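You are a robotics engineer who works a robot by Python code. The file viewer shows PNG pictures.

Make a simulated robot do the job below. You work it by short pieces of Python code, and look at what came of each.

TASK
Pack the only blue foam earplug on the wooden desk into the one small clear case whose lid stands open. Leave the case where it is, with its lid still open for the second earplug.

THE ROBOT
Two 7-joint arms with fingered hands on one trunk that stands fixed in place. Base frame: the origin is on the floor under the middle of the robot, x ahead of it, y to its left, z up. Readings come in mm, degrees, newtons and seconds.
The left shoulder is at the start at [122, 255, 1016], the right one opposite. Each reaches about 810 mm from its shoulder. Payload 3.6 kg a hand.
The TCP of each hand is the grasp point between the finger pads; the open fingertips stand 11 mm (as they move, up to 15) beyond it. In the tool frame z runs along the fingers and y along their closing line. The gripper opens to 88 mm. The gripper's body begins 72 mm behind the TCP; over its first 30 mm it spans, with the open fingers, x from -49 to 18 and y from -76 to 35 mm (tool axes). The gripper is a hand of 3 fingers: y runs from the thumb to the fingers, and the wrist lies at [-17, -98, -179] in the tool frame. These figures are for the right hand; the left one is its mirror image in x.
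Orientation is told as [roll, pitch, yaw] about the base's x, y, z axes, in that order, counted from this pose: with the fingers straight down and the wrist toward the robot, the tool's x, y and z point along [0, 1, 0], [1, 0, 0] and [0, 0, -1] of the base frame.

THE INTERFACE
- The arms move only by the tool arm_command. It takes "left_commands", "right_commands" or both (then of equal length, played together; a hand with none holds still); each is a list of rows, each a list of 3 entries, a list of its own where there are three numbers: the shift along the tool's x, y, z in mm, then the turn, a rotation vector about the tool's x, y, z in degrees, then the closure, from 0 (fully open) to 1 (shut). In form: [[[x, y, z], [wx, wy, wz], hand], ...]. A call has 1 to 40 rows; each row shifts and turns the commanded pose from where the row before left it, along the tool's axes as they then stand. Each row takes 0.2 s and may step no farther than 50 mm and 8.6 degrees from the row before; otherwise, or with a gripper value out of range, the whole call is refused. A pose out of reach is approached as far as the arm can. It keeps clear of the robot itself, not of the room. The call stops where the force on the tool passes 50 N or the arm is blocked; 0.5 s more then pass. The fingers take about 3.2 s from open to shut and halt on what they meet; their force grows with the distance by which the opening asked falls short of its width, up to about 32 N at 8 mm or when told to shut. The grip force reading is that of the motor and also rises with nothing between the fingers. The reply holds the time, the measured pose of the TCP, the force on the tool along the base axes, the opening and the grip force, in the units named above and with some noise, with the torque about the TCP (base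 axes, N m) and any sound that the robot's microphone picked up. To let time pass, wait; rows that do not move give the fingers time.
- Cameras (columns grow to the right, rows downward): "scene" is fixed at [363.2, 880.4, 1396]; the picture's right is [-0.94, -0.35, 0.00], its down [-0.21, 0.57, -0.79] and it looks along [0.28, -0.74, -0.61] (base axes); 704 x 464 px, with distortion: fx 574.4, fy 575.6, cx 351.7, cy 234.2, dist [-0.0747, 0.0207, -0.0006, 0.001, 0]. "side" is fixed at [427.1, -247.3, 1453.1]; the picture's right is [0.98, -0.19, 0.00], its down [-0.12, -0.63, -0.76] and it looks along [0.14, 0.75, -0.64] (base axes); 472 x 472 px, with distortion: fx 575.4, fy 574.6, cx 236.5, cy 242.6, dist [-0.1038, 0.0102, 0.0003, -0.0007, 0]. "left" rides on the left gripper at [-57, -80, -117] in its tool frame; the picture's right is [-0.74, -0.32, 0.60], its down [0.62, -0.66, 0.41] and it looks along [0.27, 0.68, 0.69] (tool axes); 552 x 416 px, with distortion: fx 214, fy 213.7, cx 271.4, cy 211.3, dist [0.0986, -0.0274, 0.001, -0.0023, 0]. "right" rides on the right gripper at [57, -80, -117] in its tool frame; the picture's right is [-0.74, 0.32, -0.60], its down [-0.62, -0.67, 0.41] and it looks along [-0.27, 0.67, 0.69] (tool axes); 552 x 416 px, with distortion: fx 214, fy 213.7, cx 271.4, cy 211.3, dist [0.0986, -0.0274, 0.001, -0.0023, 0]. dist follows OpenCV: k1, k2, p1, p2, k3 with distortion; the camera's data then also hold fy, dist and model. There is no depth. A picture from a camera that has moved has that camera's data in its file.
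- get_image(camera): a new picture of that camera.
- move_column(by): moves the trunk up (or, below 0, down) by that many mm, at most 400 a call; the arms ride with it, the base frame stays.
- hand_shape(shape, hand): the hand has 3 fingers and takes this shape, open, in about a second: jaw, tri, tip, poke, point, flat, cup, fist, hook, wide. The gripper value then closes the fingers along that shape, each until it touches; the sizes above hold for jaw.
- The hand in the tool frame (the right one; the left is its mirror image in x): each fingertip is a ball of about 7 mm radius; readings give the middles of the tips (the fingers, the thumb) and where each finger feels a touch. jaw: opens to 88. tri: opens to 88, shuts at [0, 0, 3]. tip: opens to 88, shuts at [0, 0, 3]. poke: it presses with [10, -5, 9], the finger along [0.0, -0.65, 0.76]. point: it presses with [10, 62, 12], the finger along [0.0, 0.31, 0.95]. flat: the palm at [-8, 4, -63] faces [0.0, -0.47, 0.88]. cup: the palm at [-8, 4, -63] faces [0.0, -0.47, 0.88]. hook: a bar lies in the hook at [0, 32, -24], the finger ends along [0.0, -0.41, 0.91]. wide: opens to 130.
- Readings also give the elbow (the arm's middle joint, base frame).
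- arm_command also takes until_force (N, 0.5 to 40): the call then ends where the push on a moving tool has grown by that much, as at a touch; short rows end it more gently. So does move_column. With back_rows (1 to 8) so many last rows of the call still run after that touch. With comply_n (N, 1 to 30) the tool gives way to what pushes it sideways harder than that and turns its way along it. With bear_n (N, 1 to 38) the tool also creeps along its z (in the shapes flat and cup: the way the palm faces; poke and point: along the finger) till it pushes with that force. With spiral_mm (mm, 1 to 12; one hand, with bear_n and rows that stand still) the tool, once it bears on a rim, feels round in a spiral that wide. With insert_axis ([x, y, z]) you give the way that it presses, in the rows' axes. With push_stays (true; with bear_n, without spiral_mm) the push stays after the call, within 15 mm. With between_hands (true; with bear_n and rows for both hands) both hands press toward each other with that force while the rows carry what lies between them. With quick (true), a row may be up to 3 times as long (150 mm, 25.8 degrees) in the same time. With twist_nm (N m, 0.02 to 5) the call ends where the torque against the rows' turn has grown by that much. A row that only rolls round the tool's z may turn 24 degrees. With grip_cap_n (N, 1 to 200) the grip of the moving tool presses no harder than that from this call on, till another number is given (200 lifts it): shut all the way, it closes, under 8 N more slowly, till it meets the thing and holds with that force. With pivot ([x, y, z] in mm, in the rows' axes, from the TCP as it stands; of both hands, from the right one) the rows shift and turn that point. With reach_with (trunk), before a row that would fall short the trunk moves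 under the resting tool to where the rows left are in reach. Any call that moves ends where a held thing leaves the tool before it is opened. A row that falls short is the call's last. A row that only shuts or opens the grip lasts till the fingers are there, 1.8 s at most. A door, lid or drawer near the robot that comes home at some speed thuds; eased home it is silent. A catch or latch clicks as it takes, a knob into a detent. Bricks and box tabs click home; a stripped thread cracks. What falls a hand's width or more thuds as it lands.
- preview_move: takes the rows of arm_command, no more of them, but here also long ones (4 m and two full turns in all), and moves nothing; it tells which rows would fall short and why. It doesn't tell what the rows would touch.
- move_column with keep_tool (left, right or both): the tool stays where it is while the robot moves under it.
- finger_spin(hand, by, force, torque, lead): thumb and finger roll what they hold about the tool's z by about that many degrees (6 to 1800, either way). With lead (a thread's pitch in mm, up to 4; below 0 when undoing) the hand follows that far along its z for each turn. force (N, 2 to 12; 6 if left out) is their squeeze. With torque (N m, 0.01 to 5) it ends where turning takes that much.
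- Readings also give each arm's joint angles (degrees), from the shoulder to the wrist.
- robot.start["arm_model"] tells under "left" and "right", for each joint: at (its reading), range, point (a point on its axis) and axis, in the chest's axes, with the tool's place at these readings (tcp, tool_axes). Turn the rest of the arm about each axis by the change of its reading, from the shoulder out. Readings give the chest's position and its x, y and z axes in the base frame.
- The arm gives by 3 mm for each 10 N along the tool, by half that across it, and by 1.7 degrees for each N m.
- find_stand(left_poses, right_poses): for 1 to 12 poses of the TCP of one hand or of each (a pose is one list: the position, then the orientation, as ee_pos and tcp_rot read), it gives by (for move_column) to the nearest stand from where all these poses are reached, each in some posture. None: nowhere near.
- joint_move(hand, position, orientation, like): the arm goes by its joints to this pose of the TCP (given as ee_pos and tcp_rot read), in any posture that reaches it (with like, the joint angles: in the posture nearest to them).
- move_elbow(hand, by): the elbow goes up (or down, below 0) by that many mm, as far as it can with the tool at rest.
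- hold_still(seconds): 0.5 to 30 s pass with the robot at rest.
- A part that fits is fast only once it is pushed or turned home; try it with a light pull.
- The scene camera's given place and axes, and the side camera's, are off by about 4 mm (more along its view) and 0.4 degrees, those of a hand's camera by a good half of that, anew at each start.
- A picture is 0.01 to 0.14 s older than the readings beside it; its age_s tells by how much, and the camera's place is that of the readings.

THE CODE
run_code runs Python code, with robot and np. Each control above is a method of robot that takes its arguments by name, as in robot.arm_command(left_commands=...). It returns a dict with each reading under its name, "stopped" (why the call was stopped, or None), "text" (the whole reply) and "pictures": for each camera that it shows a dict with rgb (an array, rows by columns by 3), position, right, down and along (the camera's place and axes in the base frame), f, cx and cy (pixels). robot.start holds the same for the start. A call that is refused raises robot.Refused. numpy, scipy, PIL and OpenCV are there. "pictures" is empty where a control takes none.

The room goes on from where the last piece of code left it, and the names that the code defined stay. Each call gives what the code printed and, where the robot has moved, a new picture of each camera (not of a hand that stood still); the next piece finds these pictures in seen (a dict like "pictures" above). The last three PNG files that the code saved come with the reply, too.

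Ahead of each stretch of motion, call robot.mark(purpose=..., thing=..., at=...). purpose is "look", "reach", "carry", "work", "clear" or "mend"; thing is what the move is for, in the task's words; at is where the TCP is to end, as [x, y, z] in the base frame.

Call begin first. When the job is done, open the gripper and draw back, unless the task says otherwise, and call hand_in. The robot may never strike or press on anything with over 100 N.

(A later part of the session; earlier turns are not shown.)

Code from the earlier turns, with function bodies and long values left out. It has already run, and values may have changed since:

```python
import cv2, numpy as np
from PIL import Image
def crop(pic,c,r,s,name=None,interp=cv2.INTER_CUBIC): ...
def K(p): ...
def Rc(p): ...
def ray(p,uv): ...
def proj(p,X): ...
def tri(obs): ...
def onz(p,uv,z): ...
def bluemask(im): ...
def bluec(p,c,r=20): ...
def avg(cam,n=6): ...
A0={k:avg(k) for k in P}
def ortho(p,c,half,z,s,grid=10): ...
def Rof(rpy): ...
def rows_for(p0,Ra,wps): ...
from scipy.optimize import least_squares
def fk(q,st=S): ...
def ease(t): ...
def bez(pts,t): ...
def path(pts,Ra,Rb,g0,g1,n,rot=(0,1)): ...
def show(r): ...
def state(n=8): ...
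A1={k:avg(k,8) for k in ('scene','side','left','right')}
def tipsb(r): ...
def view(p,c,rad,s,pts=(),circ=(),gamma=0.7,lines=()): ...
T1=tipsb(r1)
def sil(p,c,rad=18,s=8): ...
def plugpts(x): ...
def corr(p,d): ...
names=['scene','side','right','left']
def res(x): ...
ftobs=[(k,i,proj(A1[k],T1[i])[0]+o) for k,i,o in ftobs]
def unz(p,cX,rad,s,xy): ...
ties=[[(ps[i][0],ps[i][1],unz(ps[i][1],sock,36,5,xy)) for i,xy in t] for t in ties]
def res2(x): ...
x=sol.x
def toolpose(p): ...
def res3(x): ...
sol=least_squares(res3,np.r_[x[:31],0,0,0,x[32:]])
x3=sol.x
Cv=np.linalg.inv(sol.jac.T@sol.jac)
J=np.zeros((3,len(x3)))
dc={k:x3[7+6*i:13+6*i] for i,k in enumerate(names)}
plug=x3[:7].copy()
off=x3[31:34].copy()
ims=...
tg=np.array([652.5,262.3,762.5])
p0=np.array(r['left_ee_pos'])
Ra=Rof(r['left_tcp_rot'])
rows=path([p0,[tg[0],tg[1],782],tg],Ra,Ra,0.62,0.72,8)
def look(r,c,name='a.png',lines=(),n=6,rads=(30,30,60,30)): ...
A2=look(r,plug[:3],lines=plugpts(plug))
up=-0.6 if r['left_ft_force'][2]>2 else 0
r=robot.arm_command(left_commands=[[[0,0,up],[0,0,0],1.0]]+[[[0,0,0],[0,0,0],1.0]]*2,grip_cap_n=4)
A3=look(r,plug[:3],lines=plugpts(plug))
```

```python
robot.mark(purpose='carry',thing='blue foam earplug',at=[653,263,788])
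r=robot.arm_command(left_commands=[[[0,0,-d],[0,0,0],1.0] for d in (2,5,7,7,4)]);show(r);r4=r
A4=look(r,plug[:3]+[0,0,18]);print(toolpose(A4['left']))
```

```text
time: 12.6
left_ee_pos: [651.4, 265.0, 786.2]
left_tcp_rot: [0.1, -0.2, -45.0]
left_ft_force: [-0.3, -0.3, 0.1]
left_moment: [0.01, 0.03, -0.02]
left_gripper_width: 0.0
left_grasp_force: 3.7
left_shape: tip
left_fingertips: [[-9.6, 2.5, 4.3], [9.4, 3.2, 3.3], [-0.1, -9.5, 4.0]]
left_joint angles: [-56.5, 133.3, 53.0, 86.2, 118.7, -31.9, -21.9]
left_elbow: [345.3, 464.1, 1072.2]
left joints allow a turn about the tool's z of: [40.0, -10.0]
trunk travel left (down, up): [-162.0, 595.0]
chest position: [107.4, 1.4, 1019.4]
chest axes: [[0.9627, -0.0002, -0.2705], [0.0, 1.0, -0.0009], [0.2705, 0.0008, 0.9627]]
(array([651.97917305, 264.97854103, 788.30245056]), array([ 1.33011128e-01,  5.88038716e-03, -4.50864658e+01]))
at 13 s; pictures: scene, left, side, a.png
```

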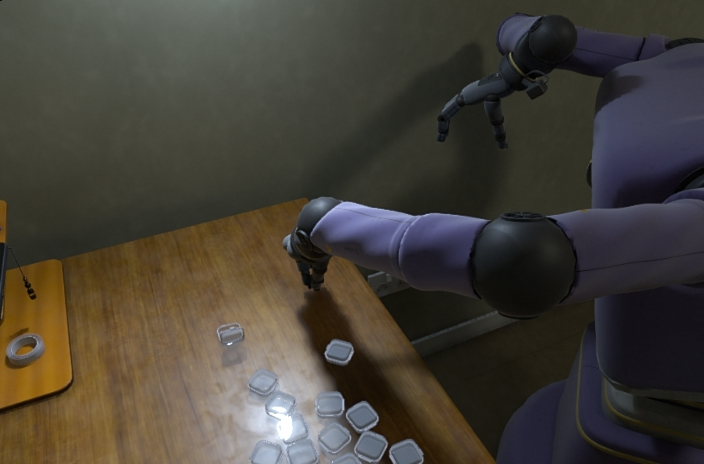

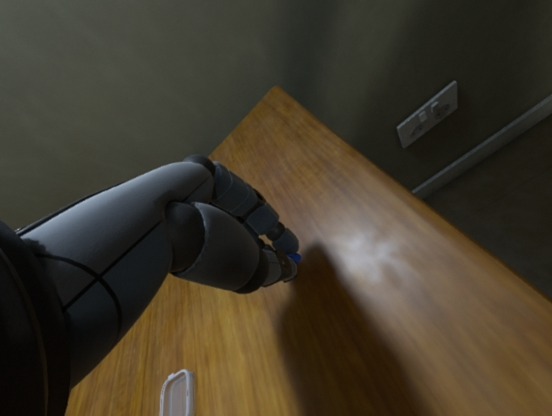

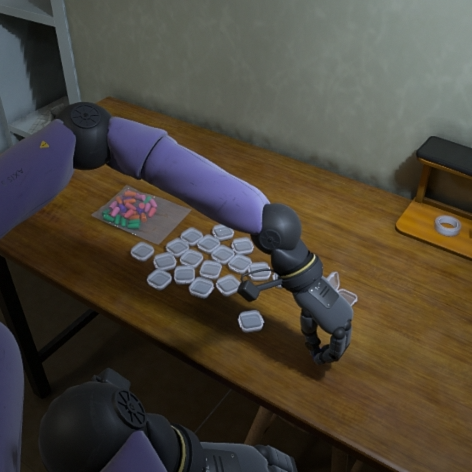

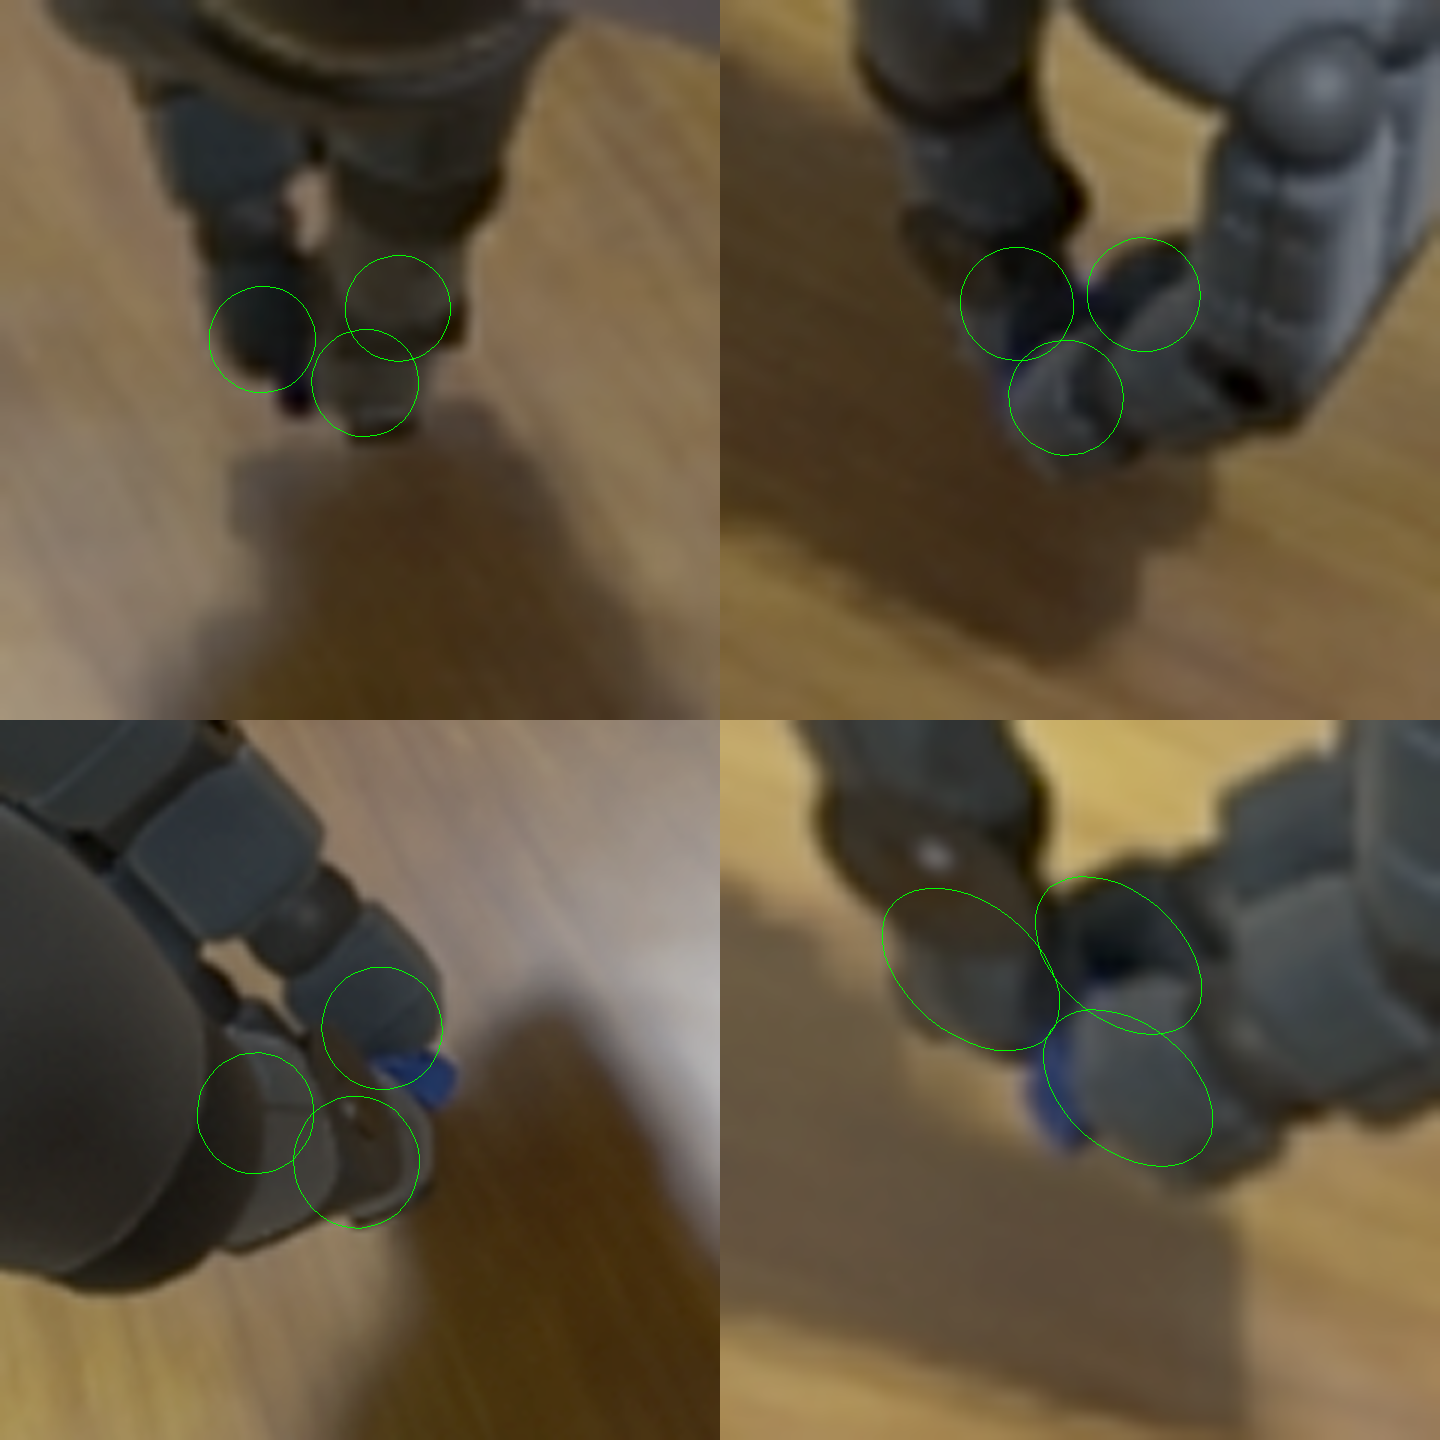

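```python
def rsq(h,rc,n=8):
    o=[]
    for k,(sx,sy) in enumerate(((1,1),(-1,1),(-1,-1),(1,-1))):
        for a in np.radians(np.linspace(0,90,n)+90*k): o.append([sx*(h-rc)+rc*np.cos(a),sy*(h-rc)+rc*np.sin(a)])
    return np.array(o+o[:1])
def casepts(c,yaw,h=18,rc=7,lid=105,H=8,gap=2.5):
    c=np.array(c,float);y=np.radians(yaw);a=np.array([np.cos(y),np.sin(y),0]);b=np.array([-np.sin(y),np.cos(y),0]);z=np.array([0,0,1.])
    q=rsq(h,rc);rim=c+q[:,:1]*a+q[:,1:]*b
    hg=c+b*(h+gap);l=np.radians(lid);e=-b*np.cos(l)+z*np.sin(l)
    lr=hg+q[:,:1]*a+(q[:,1:]+h+gap)*e
    return [rim,lr]
cs_=casepts([735.5,389,758.5],47)
vs=[('scene',A0['scene'],22),('side',A0['side'],22),('left',A0['left'],22),('left',A1['left'],55),('left',A4['left'],55),('right',A0['right'],22)]
ims=[view(corr(p,dc[k]),proj(p,[730,395,768])[0],rad,550/(2*rad),lines=cs_,gamma=1) for k,p,rad in vs]
Image.fromarray(np.vstack([np.hstack(ims[:3]),np.hstack(ims[3:])])).save('a.png')
Image.fromarray(np.hstack([ortho(corr(p,dc[k]),(735,390),35,758.5,5) for k,p,_ in vs[:5]])).save('b.png')
```

```text
at 13 s; pictures: a.png, b.png
```

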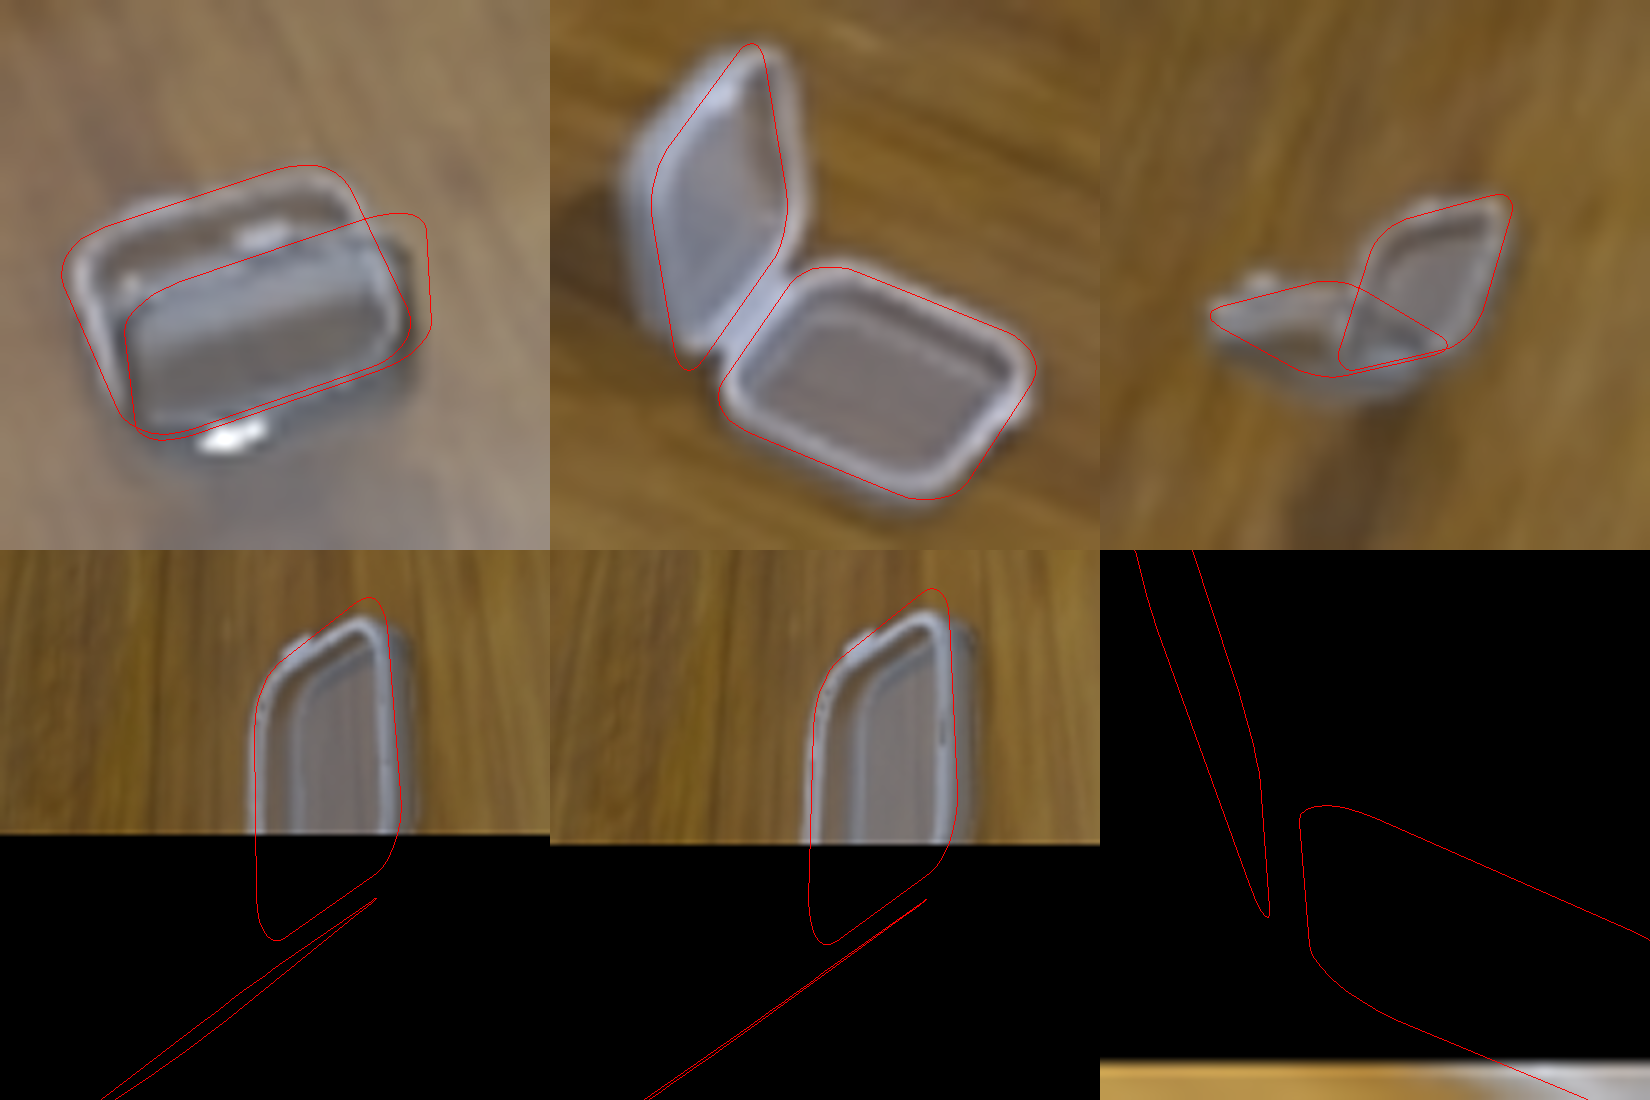

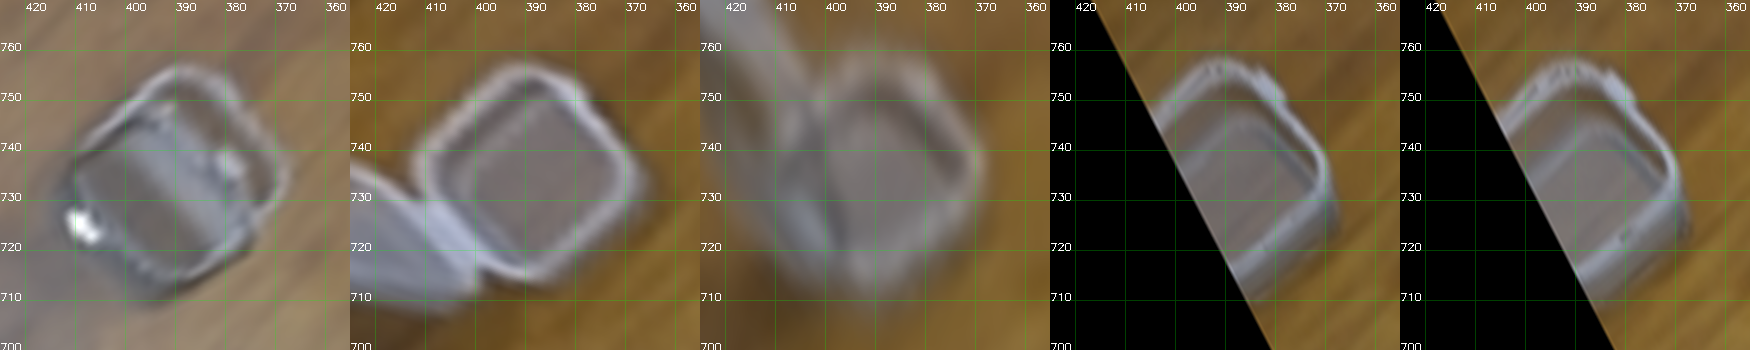

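```python
p0=np.array(r['left_ee_pos']);Ra=Rof(r['left_tcp_rot'])
hv=np.array([739,386,800.])
rows=path([p0,[690,300,825],[742,378,822],hv],Ra,Rof([0,0,43]),1,1,17)
print(robot.preview_move(left_commands=rows)['text'])
```

```text
max step 16.8 7.8
every row is in reach
left fingertips at the last pose, as now bent (base frame): [[749.0, 379.0, 797.0], [735.0, 394.0, 797.0], [732.0, 378.0, 797.0]]
at 13 s; pictures: scene, side
```

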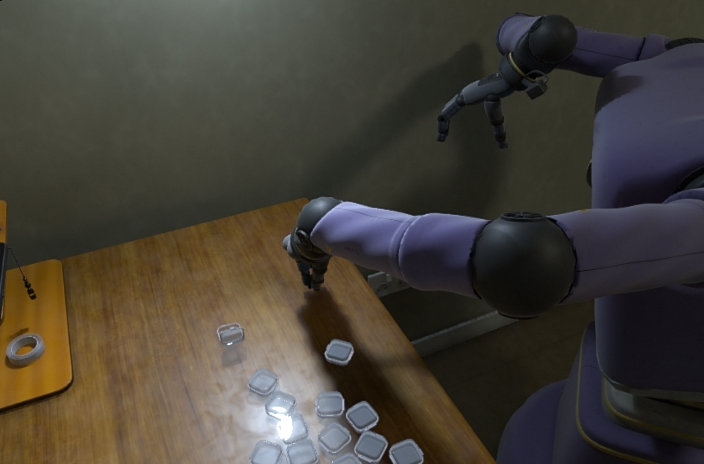

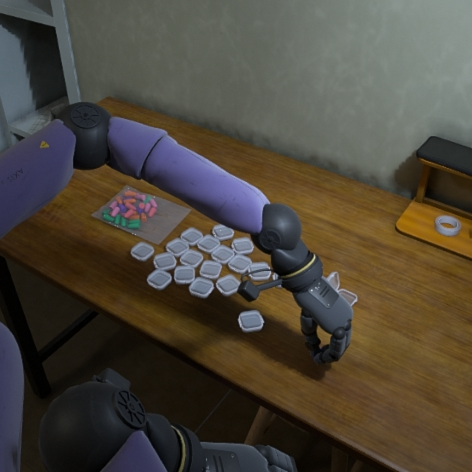

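```python
pv=robot.preview_move(left_commands=rows+[[[5,2,15],[0,0,0],1],[[0,0,20],[0,0,0],1]])['text'];print(pv)
assert 'every row is in reach' in pv
robot.mark(purpose='carry',thing='blue foam earplug',at=hv.tolist())
r=robot.arm_command(left_commands=rows);show(r);r5=r
cs_=casepts([735.5,390.5,758.8],43,lid=103)
A5=look(r,[736,389,778],lines=cs_,rads=(40,40,60,30));print(toolpose(A5['left']))
```

```text
every row is in reach
left fingertips at the last pose, as now bent (base frame): [[747.0, 385.0, 762.0], [733.0, 399.0, 762.0], [730.0, 383.0, 762.0]]
time: 16.4
left_ee_pos: [740.2, 384.8, 801.0]
left_tcp_rot: [0.0, 0.1, 43.3]
left_ft_force: [0.1, 0.1, -0.7]
left_moment: [0.0, 0.03, -0.02]
left_gripper_width: 0.0
left_grasp_force: 4.0
left_shape: tip
left_fingertips: [[-9.6, 2.5, 4.3], [9.4, 3.2, 3.3], [-0.1, -9.5, 4.0]]
left_joint angles: [-58.5, 146.4, 50.5, 65.3, 76.5, -58.8, 83.6]
left_elbow: [388.9, 408.9, 1074.5]
left joints allow a turn about the tool's z of: [80.0, -10.0]
trunk travel left (down, up): [-162.0, 595.0]
chest position: [106.8, 0.5, 1020.3]
chest axes: [[0.9627, -0.0002, -0.2705], [0.0, 1.0, -0.0008], [0.2705, 0.0007, 0.9627]]
(array([739.14833218, 386.25872868, 801.86993711]), array([ 0.12544797,  0.09879903, 43.34973041]))
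at 16 s; pictures: scene, left, side, a.png
```

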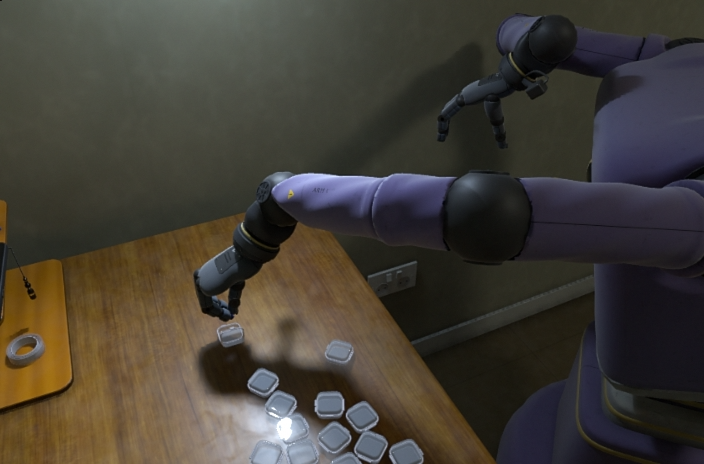

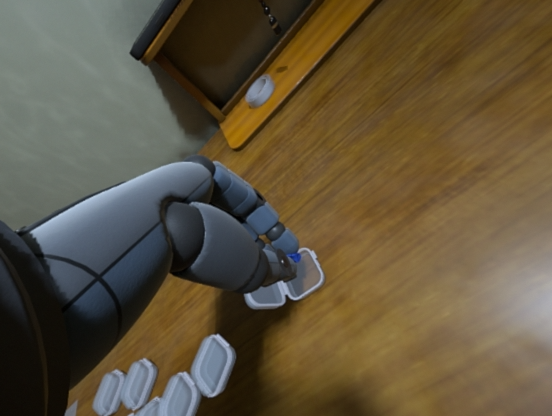

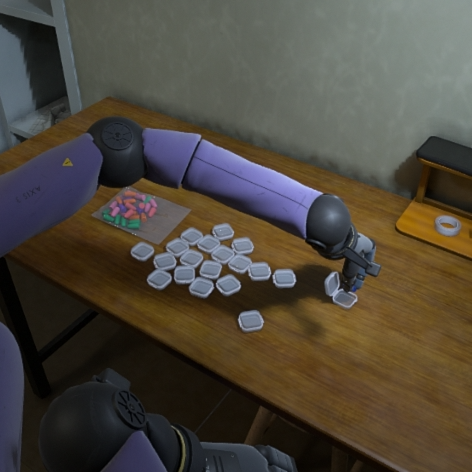

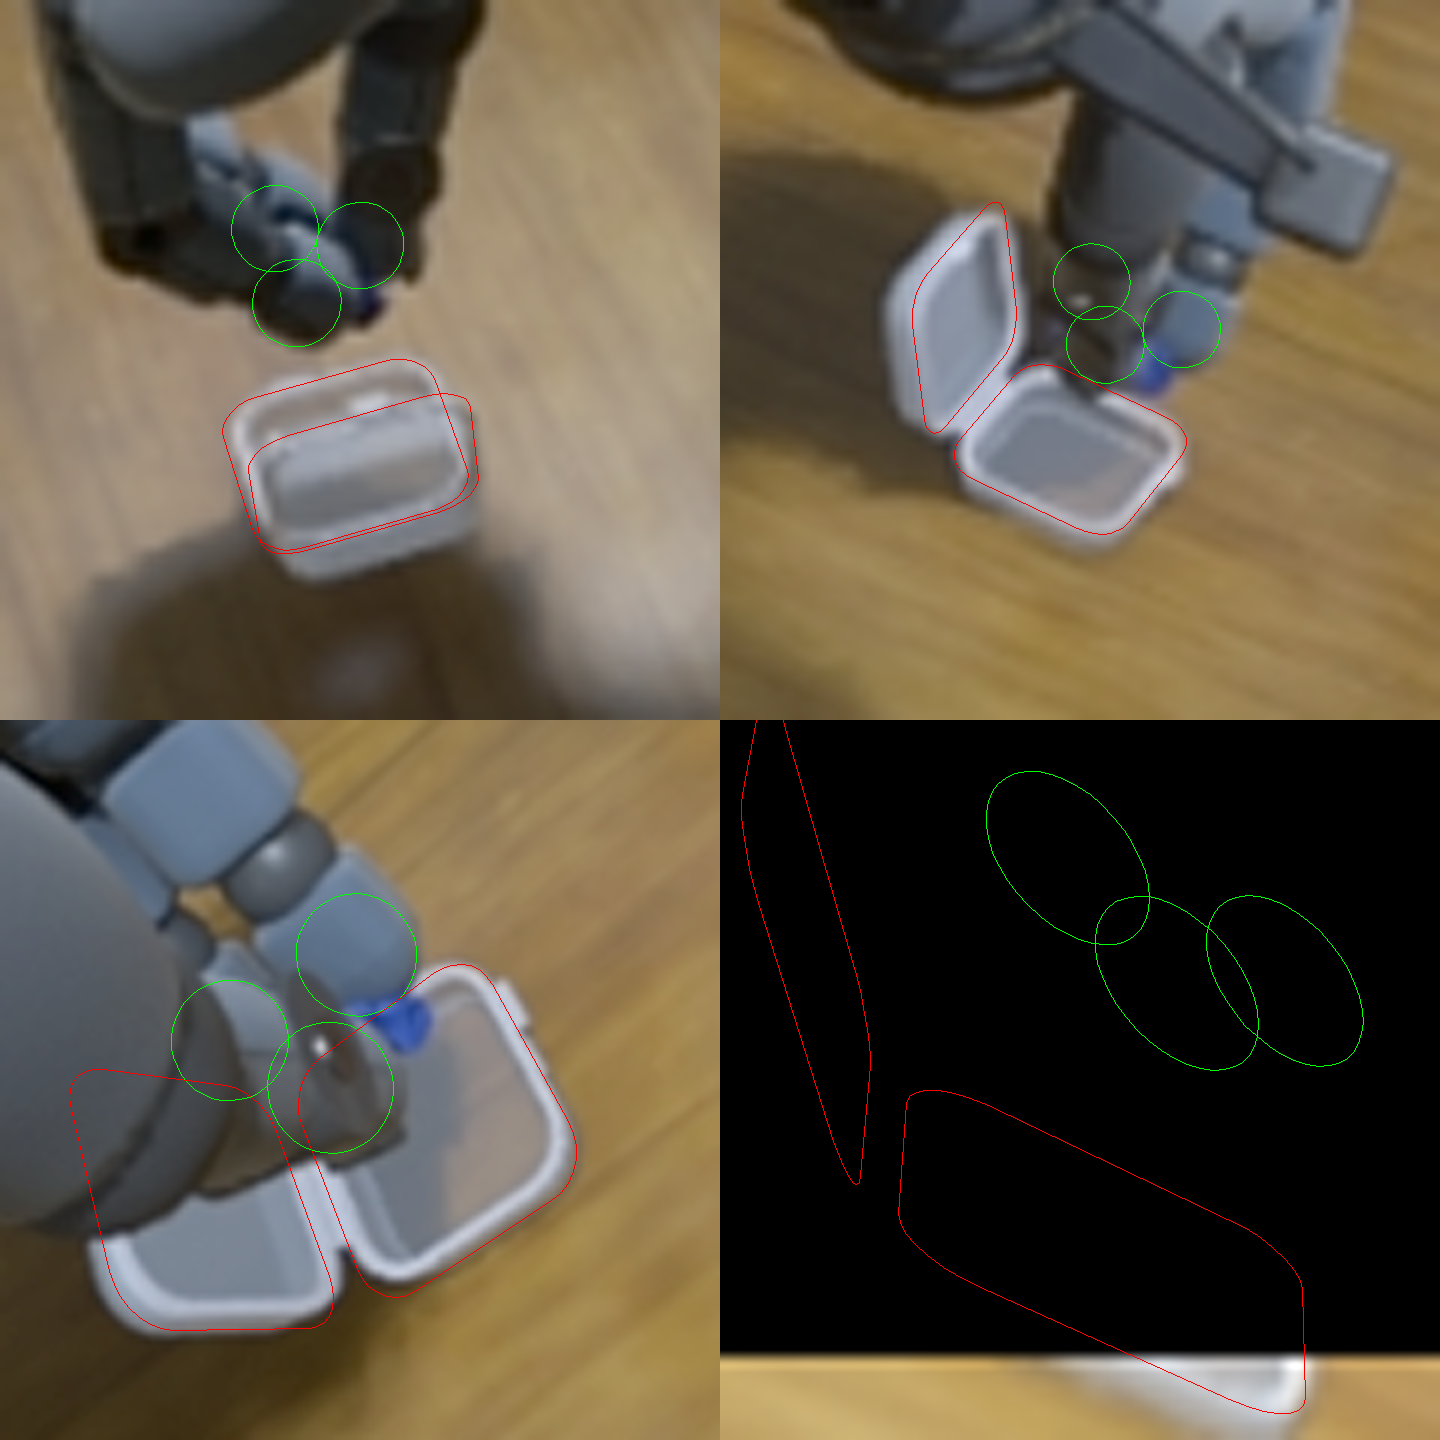

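```python
def held(A,rel=(-0.7,-1.8,8.4)):
    tp,rp=toolpose(A['left']);R=Rof(rp);return np.r_[tp+R@rel,rp[2]+90,plug[4:]]
h5=held(A5);print(h5)
ims=[view(corr(A[k],dc[k]),proj(A[k],held(A)[:3])[0],rad,480/(2*rad),lines=plugpts(held(A)),gamma=.6) for A,k,rad in ((A5,'scene',18),(A5,'side',18),(A5,'left',30),(A4,'scene',18),(A4,'side',18),(A4,'right',18))]
Image.fromarray(np.vstack([np.hstack(ims[:3]),np.hstack(ims[3:])])).save('a.png')
def ortho2(p,c,yaw,half,s):
    n=int(2*half*s);i,j=np.mgrid[0:n,0:n];y=np.radians(yaw);a=np.array([np.cos(y),np.sin(y),0]);b=np.array([-np.sin(y),np.cos(y),0])
    X=np.array(c)+(half-i/s)[...,None]*a+(half-j/s)[...,None]*b
    uv=proj(p,X.reshape(-1,3)).reshape(n,n,2).astype(np.float32);im=cv2.remap(p['rgb'],uv[...,0],uv[...,1],cv2.INTER_CUBIC);ov=im.copy()
    for t in range(-20,21,5):
        k=int((half-t)*s);col=(255,0,0) if t==0 else (0,255,0);cv2.line(ov,(0,k),(n,k),col);cv2.line(ov,(k,0),(k,n),col)
    return cv2.addWeighted(im,.7,ov,.3,0)
Image.fromarray(np.vstack([np.hstack([ortho2(corr(p,dc[k]),(735.5,390.5,z),43,25,7) for k,p in (('scene',A5['scene']),('side',A0['side']),('left',A1['left']),('left',A3['left']),('left',A5['left']))]) for z in (758,760)])).save('b.png')
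```

```text
[738.29676906 384.51752726 793.47154096 133.34973041  22.85041025
   6.43161922   4.72814261]
at 16 s; pictures: a.png, b.png
```

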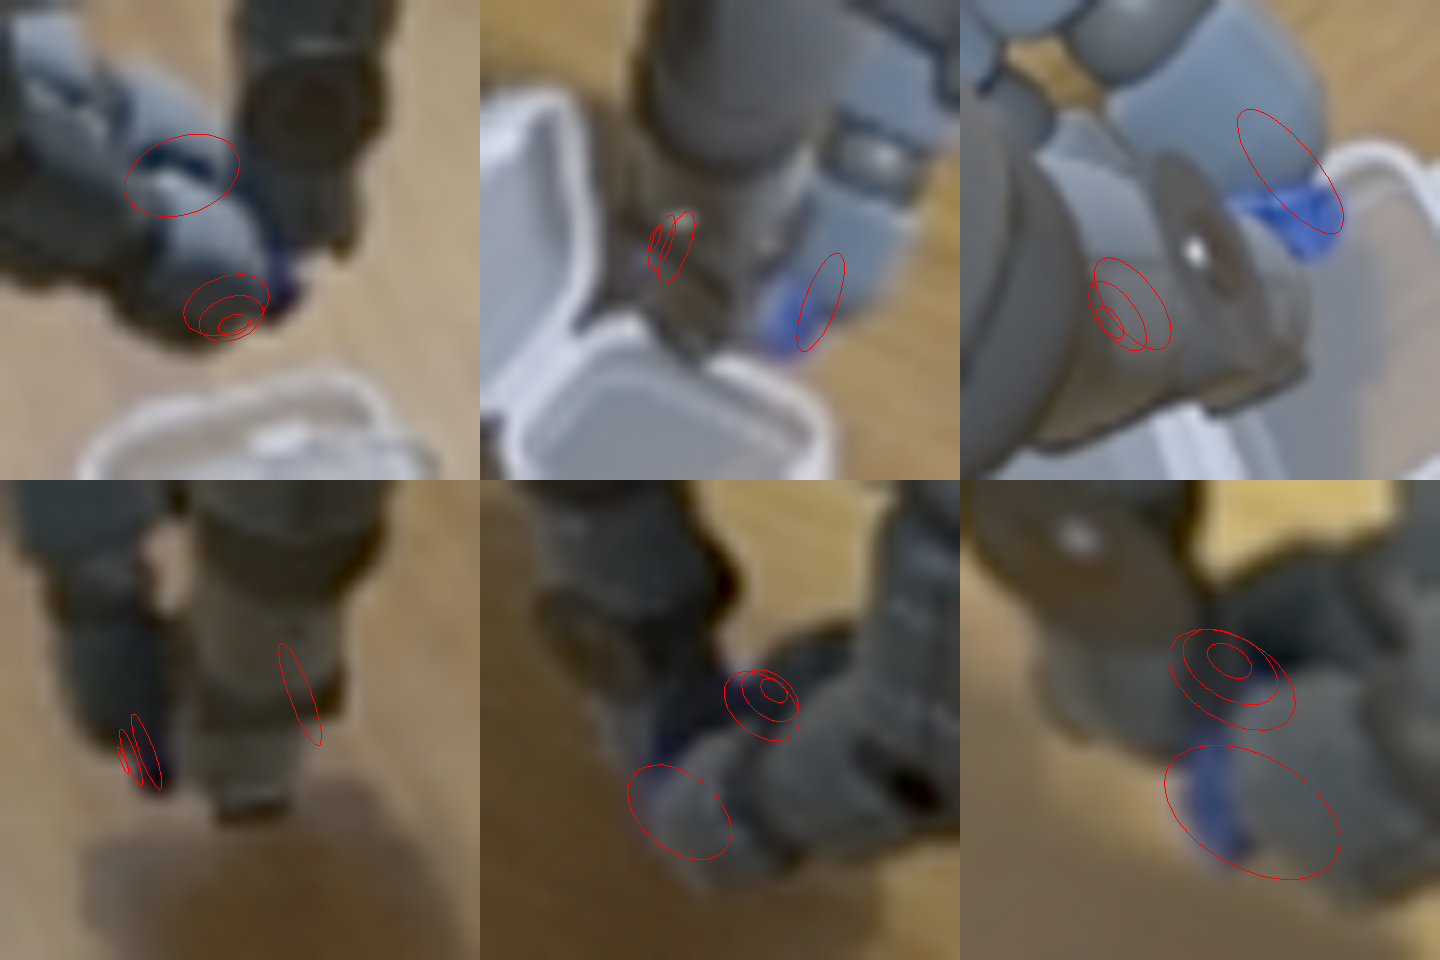

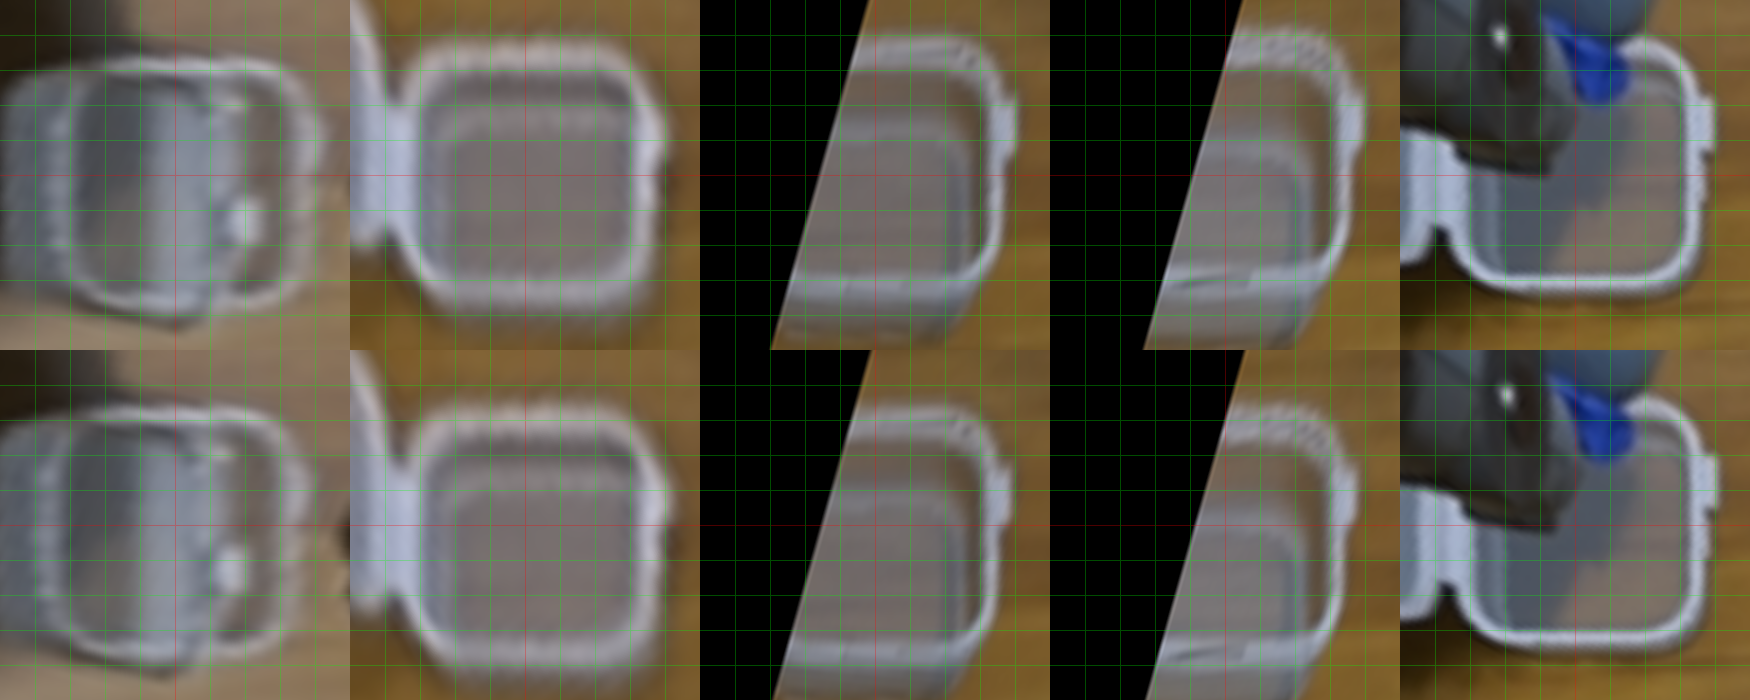

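```python
p0=np.array(r['left_ee_pos']);Ra=Rof(r['left_tcp_rot'])
tg=p0+[0.05,5.5,-27.0]
robot.mark(purpose='carry',thing='blue foam earplug',at=tg.round(1).tolist())
rows=path([p0,[tg[0],tg[1],788],tg],Ra,Ra,1,1,8)
print(robot.preview_move(left_commands=rows)['text'])
r=robot.arm_command(left_commands=rows,until_force=2.0);show(r);r6=r
cs_=casepts([735.9,390.5,759.7],43,h=17.5,lid=103)
A6=look(r,[736,389,768],lines=cs_,rads=(30,30,50,30));print(toolpose(A6['left']))
```

```text
max step 5.1 0.0
every row is in reach
left fingertips at the last pose, as now bent (base frame): [[749.0, 385.0, 770.0], [735.0, 400.0, 770.0], [732.0, 383.0, 770.0]]
time: 18.4
left_ee_pos: [739.3, 389.7, 774.7]
left_tcp_rot: [0.1, 0.1, 43.3]
left_ft_force: [-0.3, -1.0, 0.0]
left_moment: [0.0, 0.01, 0.02]
left_gripper_width: 0.0
left_grasp_force: 4.3
left_shape: tip
left_fingertips: [[-9.6, 2.5, 4.3], [9.4, 3.2, 3.3], [-0.1, -9.5, 4.0]]
left_joint angles: [-61.3, 146.6, 49.7, 64.1, 75.3, -56.2, 84.9]
left_elbow: [391.3, 411.6, 1061.2]
left joints allow a turn about the tool's z of: [50.0, 0.0]
trunk travel left (down, up): [-162.0, 595.0]
chest position: [106.8, 0.5, 1020.3]
chest axes: [[0.9627, -0.0002, -0.2704], [0.0, 1.0, -0.0008], [0.2704, 0.0007, 0.9627]]
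(array([739.26699209, 390.72996746, 776.48988955]), array([ 0.16870914,  0.26266168, 43.16158719]))
at 18 s; pictures: scene, left, side, a.png
```

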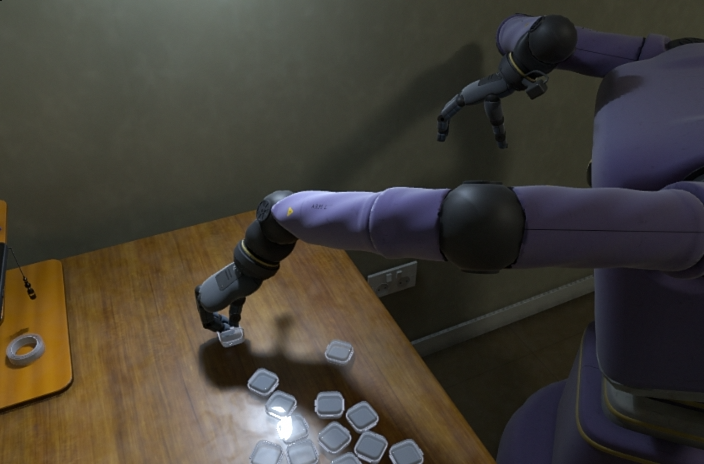

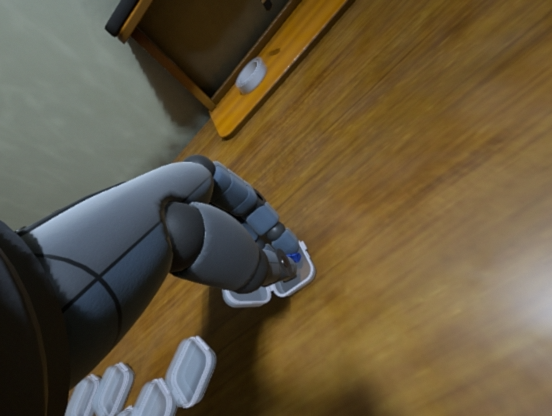

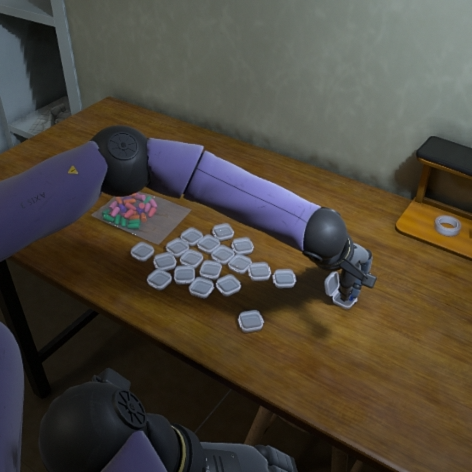

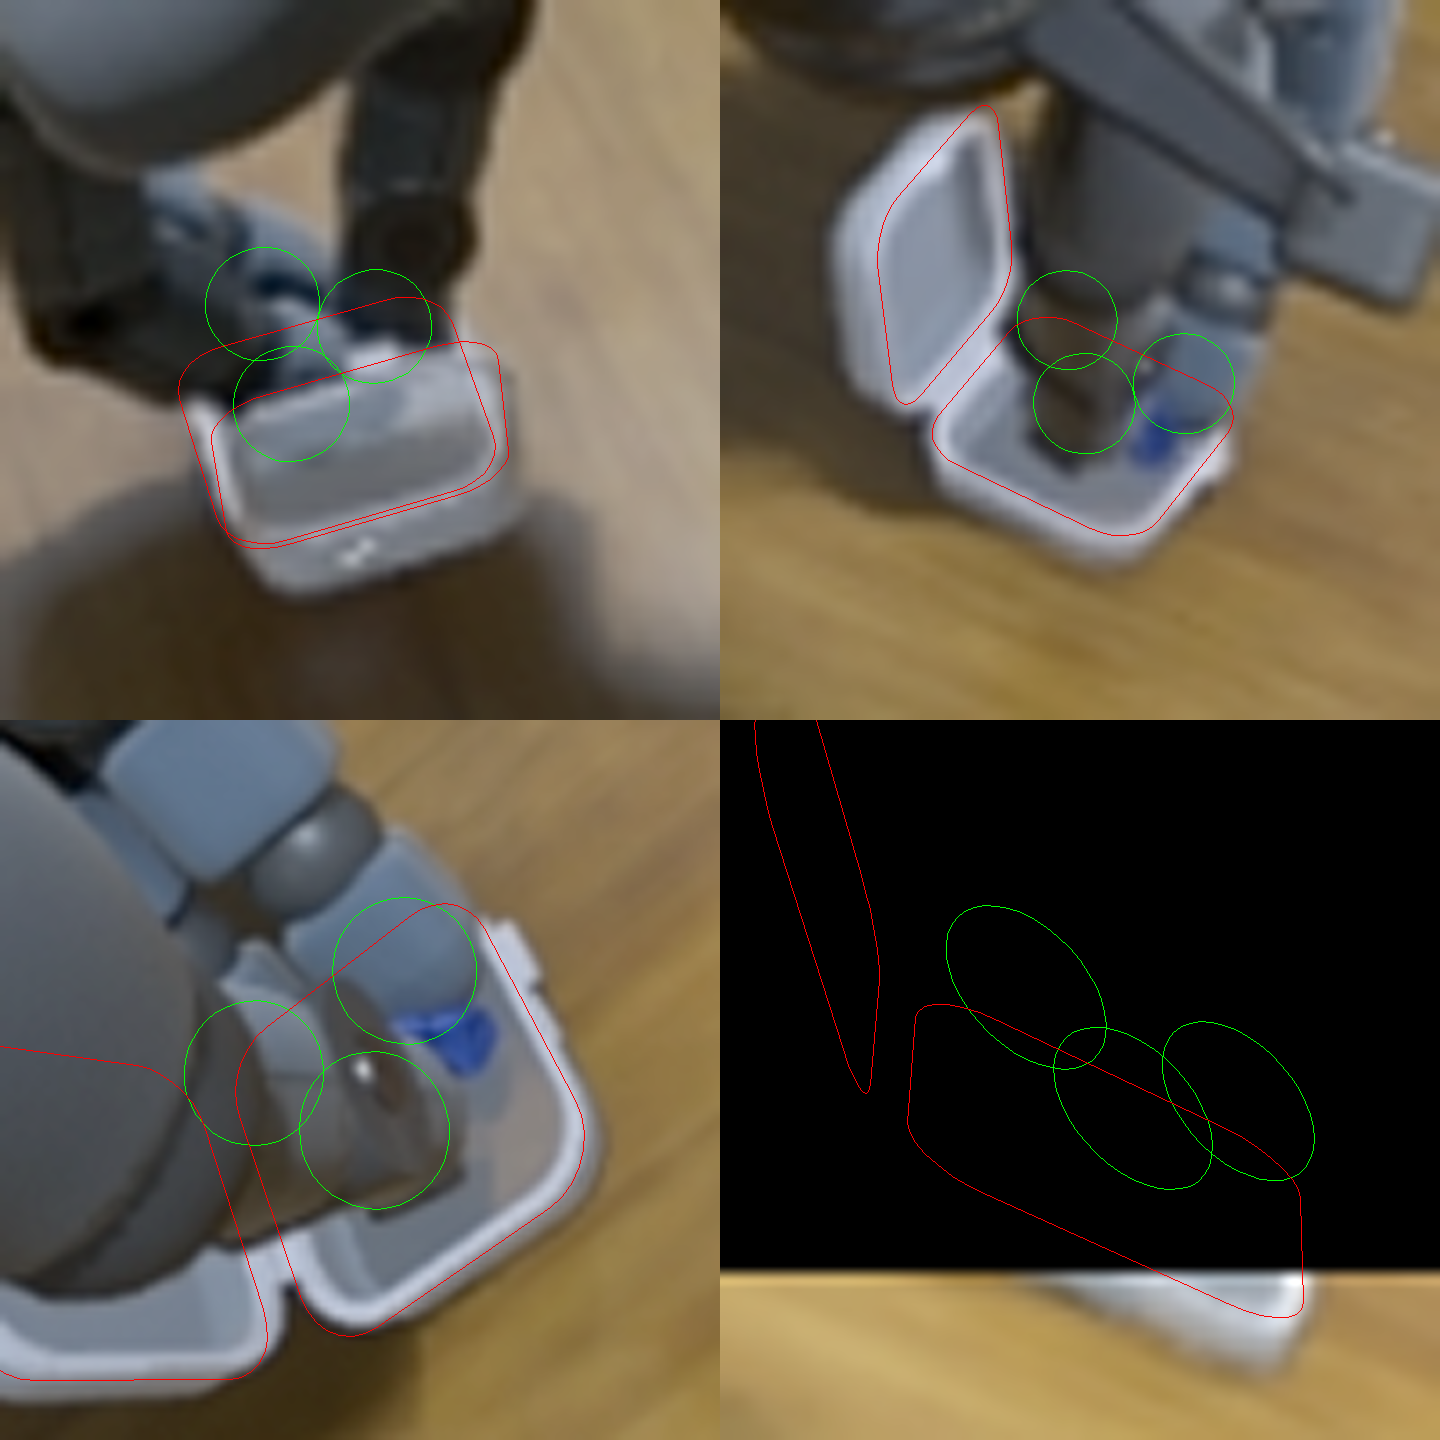

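```python
ims=[[view(corr(A[k],dc[k]),proj(A[k],c)[0],rad,450/(2*rad),lines=cs_,gamma=.7) for k,rad,c in (('scene',22,[731,394,765]),('side',22,[731,394,765]),('left',55,[731,394,765]),('right',16,[730,378,756]))] for A in (A5,A6)]
Image.fromarray(np.vstack([np.hstack(i) for i in ims])).save('a.png')
Image.fromarray(np.hstack([ortho2(corr(p,dc[k]),(735.9,390.5,759.7),43,25,8) for k,p in (('left',A5['left']),('left',A6['left']),('side',A5['side']),('side',A6['side']))])).save('b.png')
```

```text
at 18 s; pictures: a.png, b.png
```

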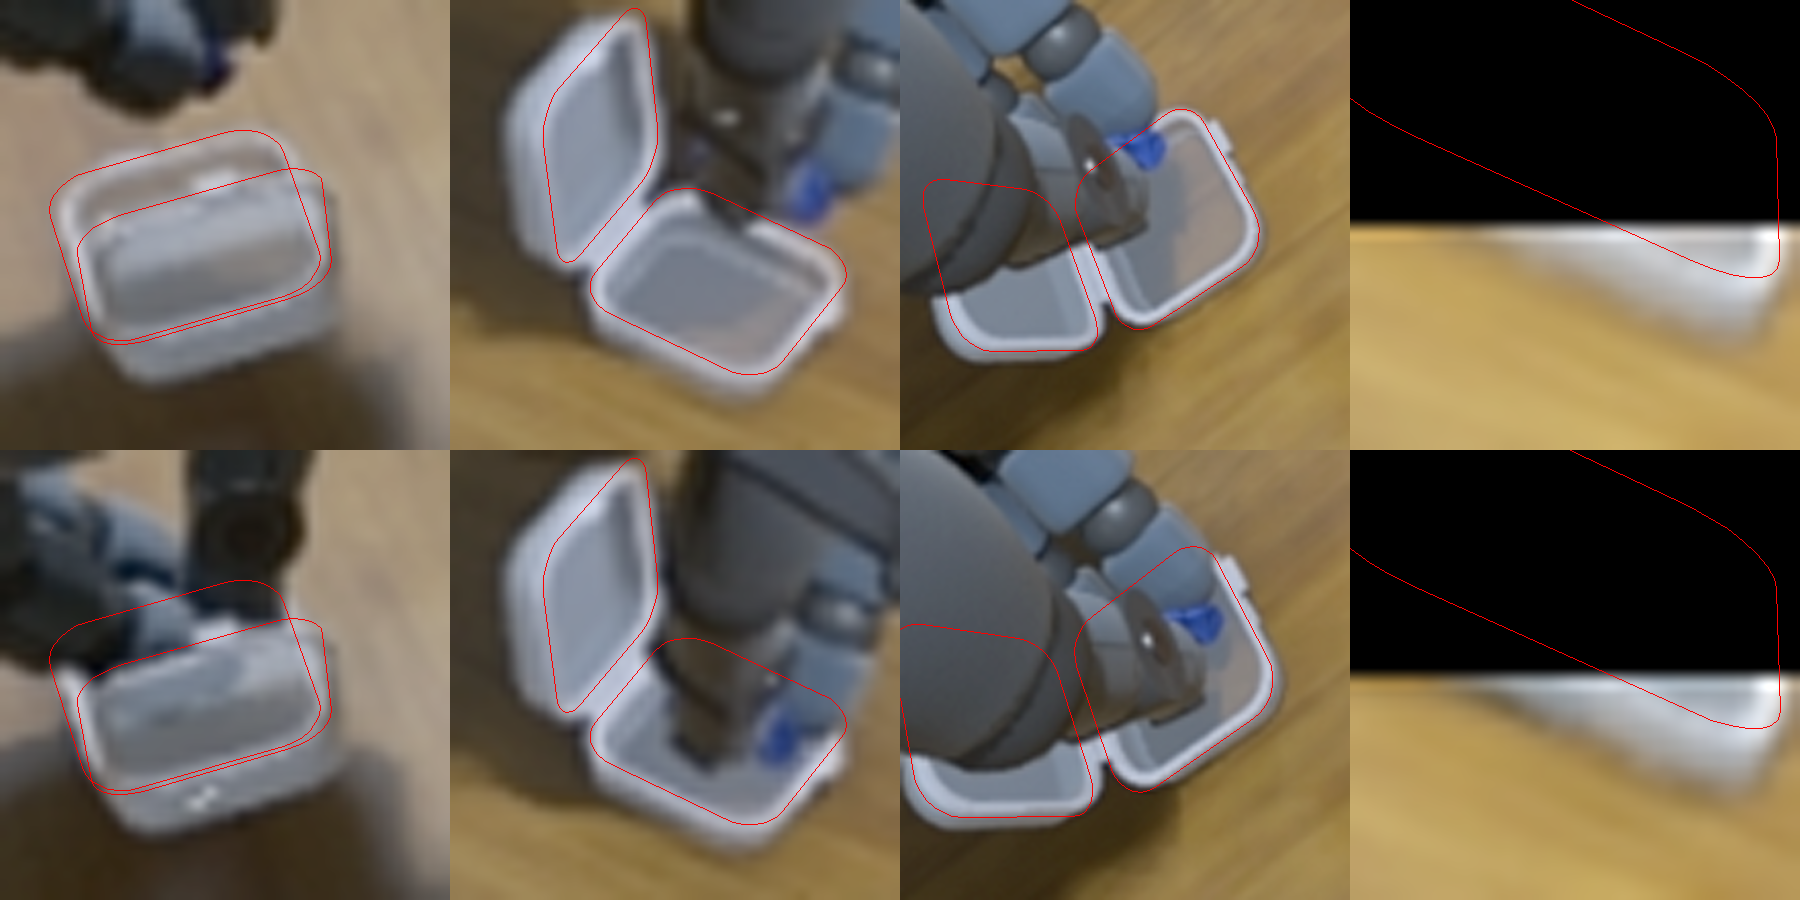

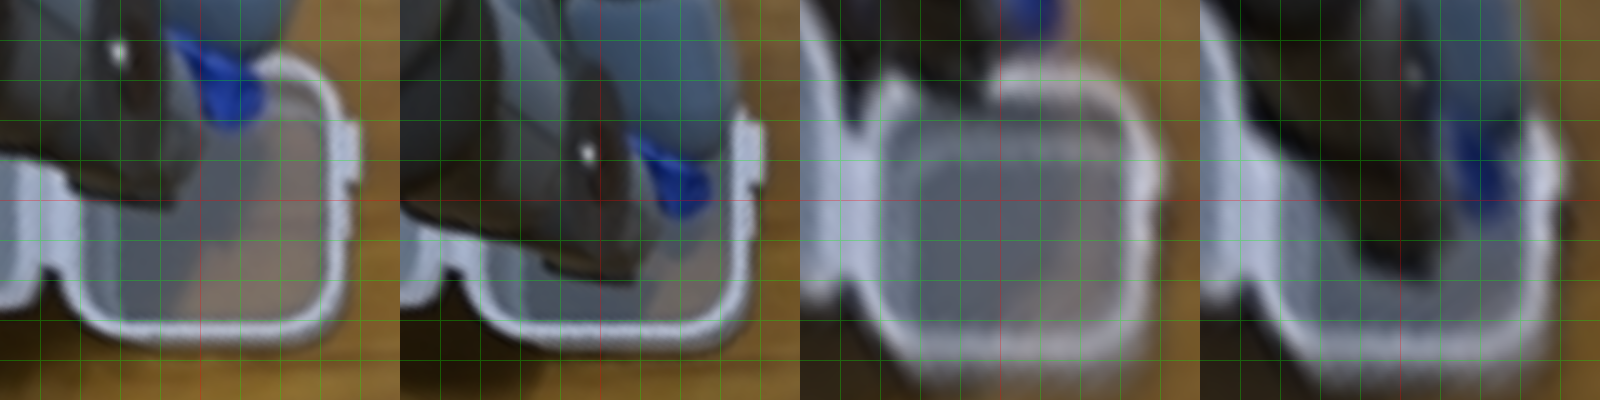

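```python
robot.mark(purpose='carry',thing='blue foam earplug',at=[739.3,390,772.7])
r=robot.arm_command(left_commands=[[[0.1,0.1,1.0],[0,0,0],1.0]]*2);print(r['left_ee_pos'],r['left_ft_force'],r['stopped'])
robot.mark(purpose='clear',thing='blue foam earplug',at=r['left_ee_pos'] if isinstance(r['left_ee_pos'],list) else list(map(float,r['left_ee_pos'])))
r=robot.arm_command(left_commands=[[[0,0,0],[0,0,0],0.78]]);show(r);r7=r
A7=look(r,[736,389,768],lines=cs_,rads=(30,30,50,30));print(toolpose(A7['left']))
```

```text
[740.7, 390.8, 773.4] [0.6, 0.0, 0.4] None
time: 20.2
left_ee_pos: [740.7, 391.0, 773.4]
left_tcp_rot: [0.1, 0.1, 43.2]
left_ft_force: [0.9, 0.3, -1.2]
left_mean force: [0.14, 0.33, 0.02]
left_moment: [0.0, 0.0, 0.02]
left_gripper_width: 18.9
left_grasp_force: 0.1
left_shape: tip
left_fingertips: [[-10.8, 16.2, 3.0], [10.4, 16.8, 2.9], [0.2, -18.6, 1.8]]
left_joint angles: [-62.0, 146.1, 51.3, 64.1, 74.1, -56.8, 84.6]
left_elbow: [392.6, 405.8, 1055.0]
left joints allow a turn about the tool's z of: [50.0, 0.0]
trunk travel left (down, up): [-162.0, 595.0]
chest position: [108.1, 2.3, 1019.1]
chest axes: [[0.9625, -0.0002, -0.2714], [0.0, 1.0, -0.0008], [0.2714, 0.0008, 0.9625]]
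(array([738.51309528, 391.20891146, 773.31724019]), array([ 0.04954856,  0.15727087, 43.19930342]))
at 20 s; pictures: scene, left, side, a.png
```

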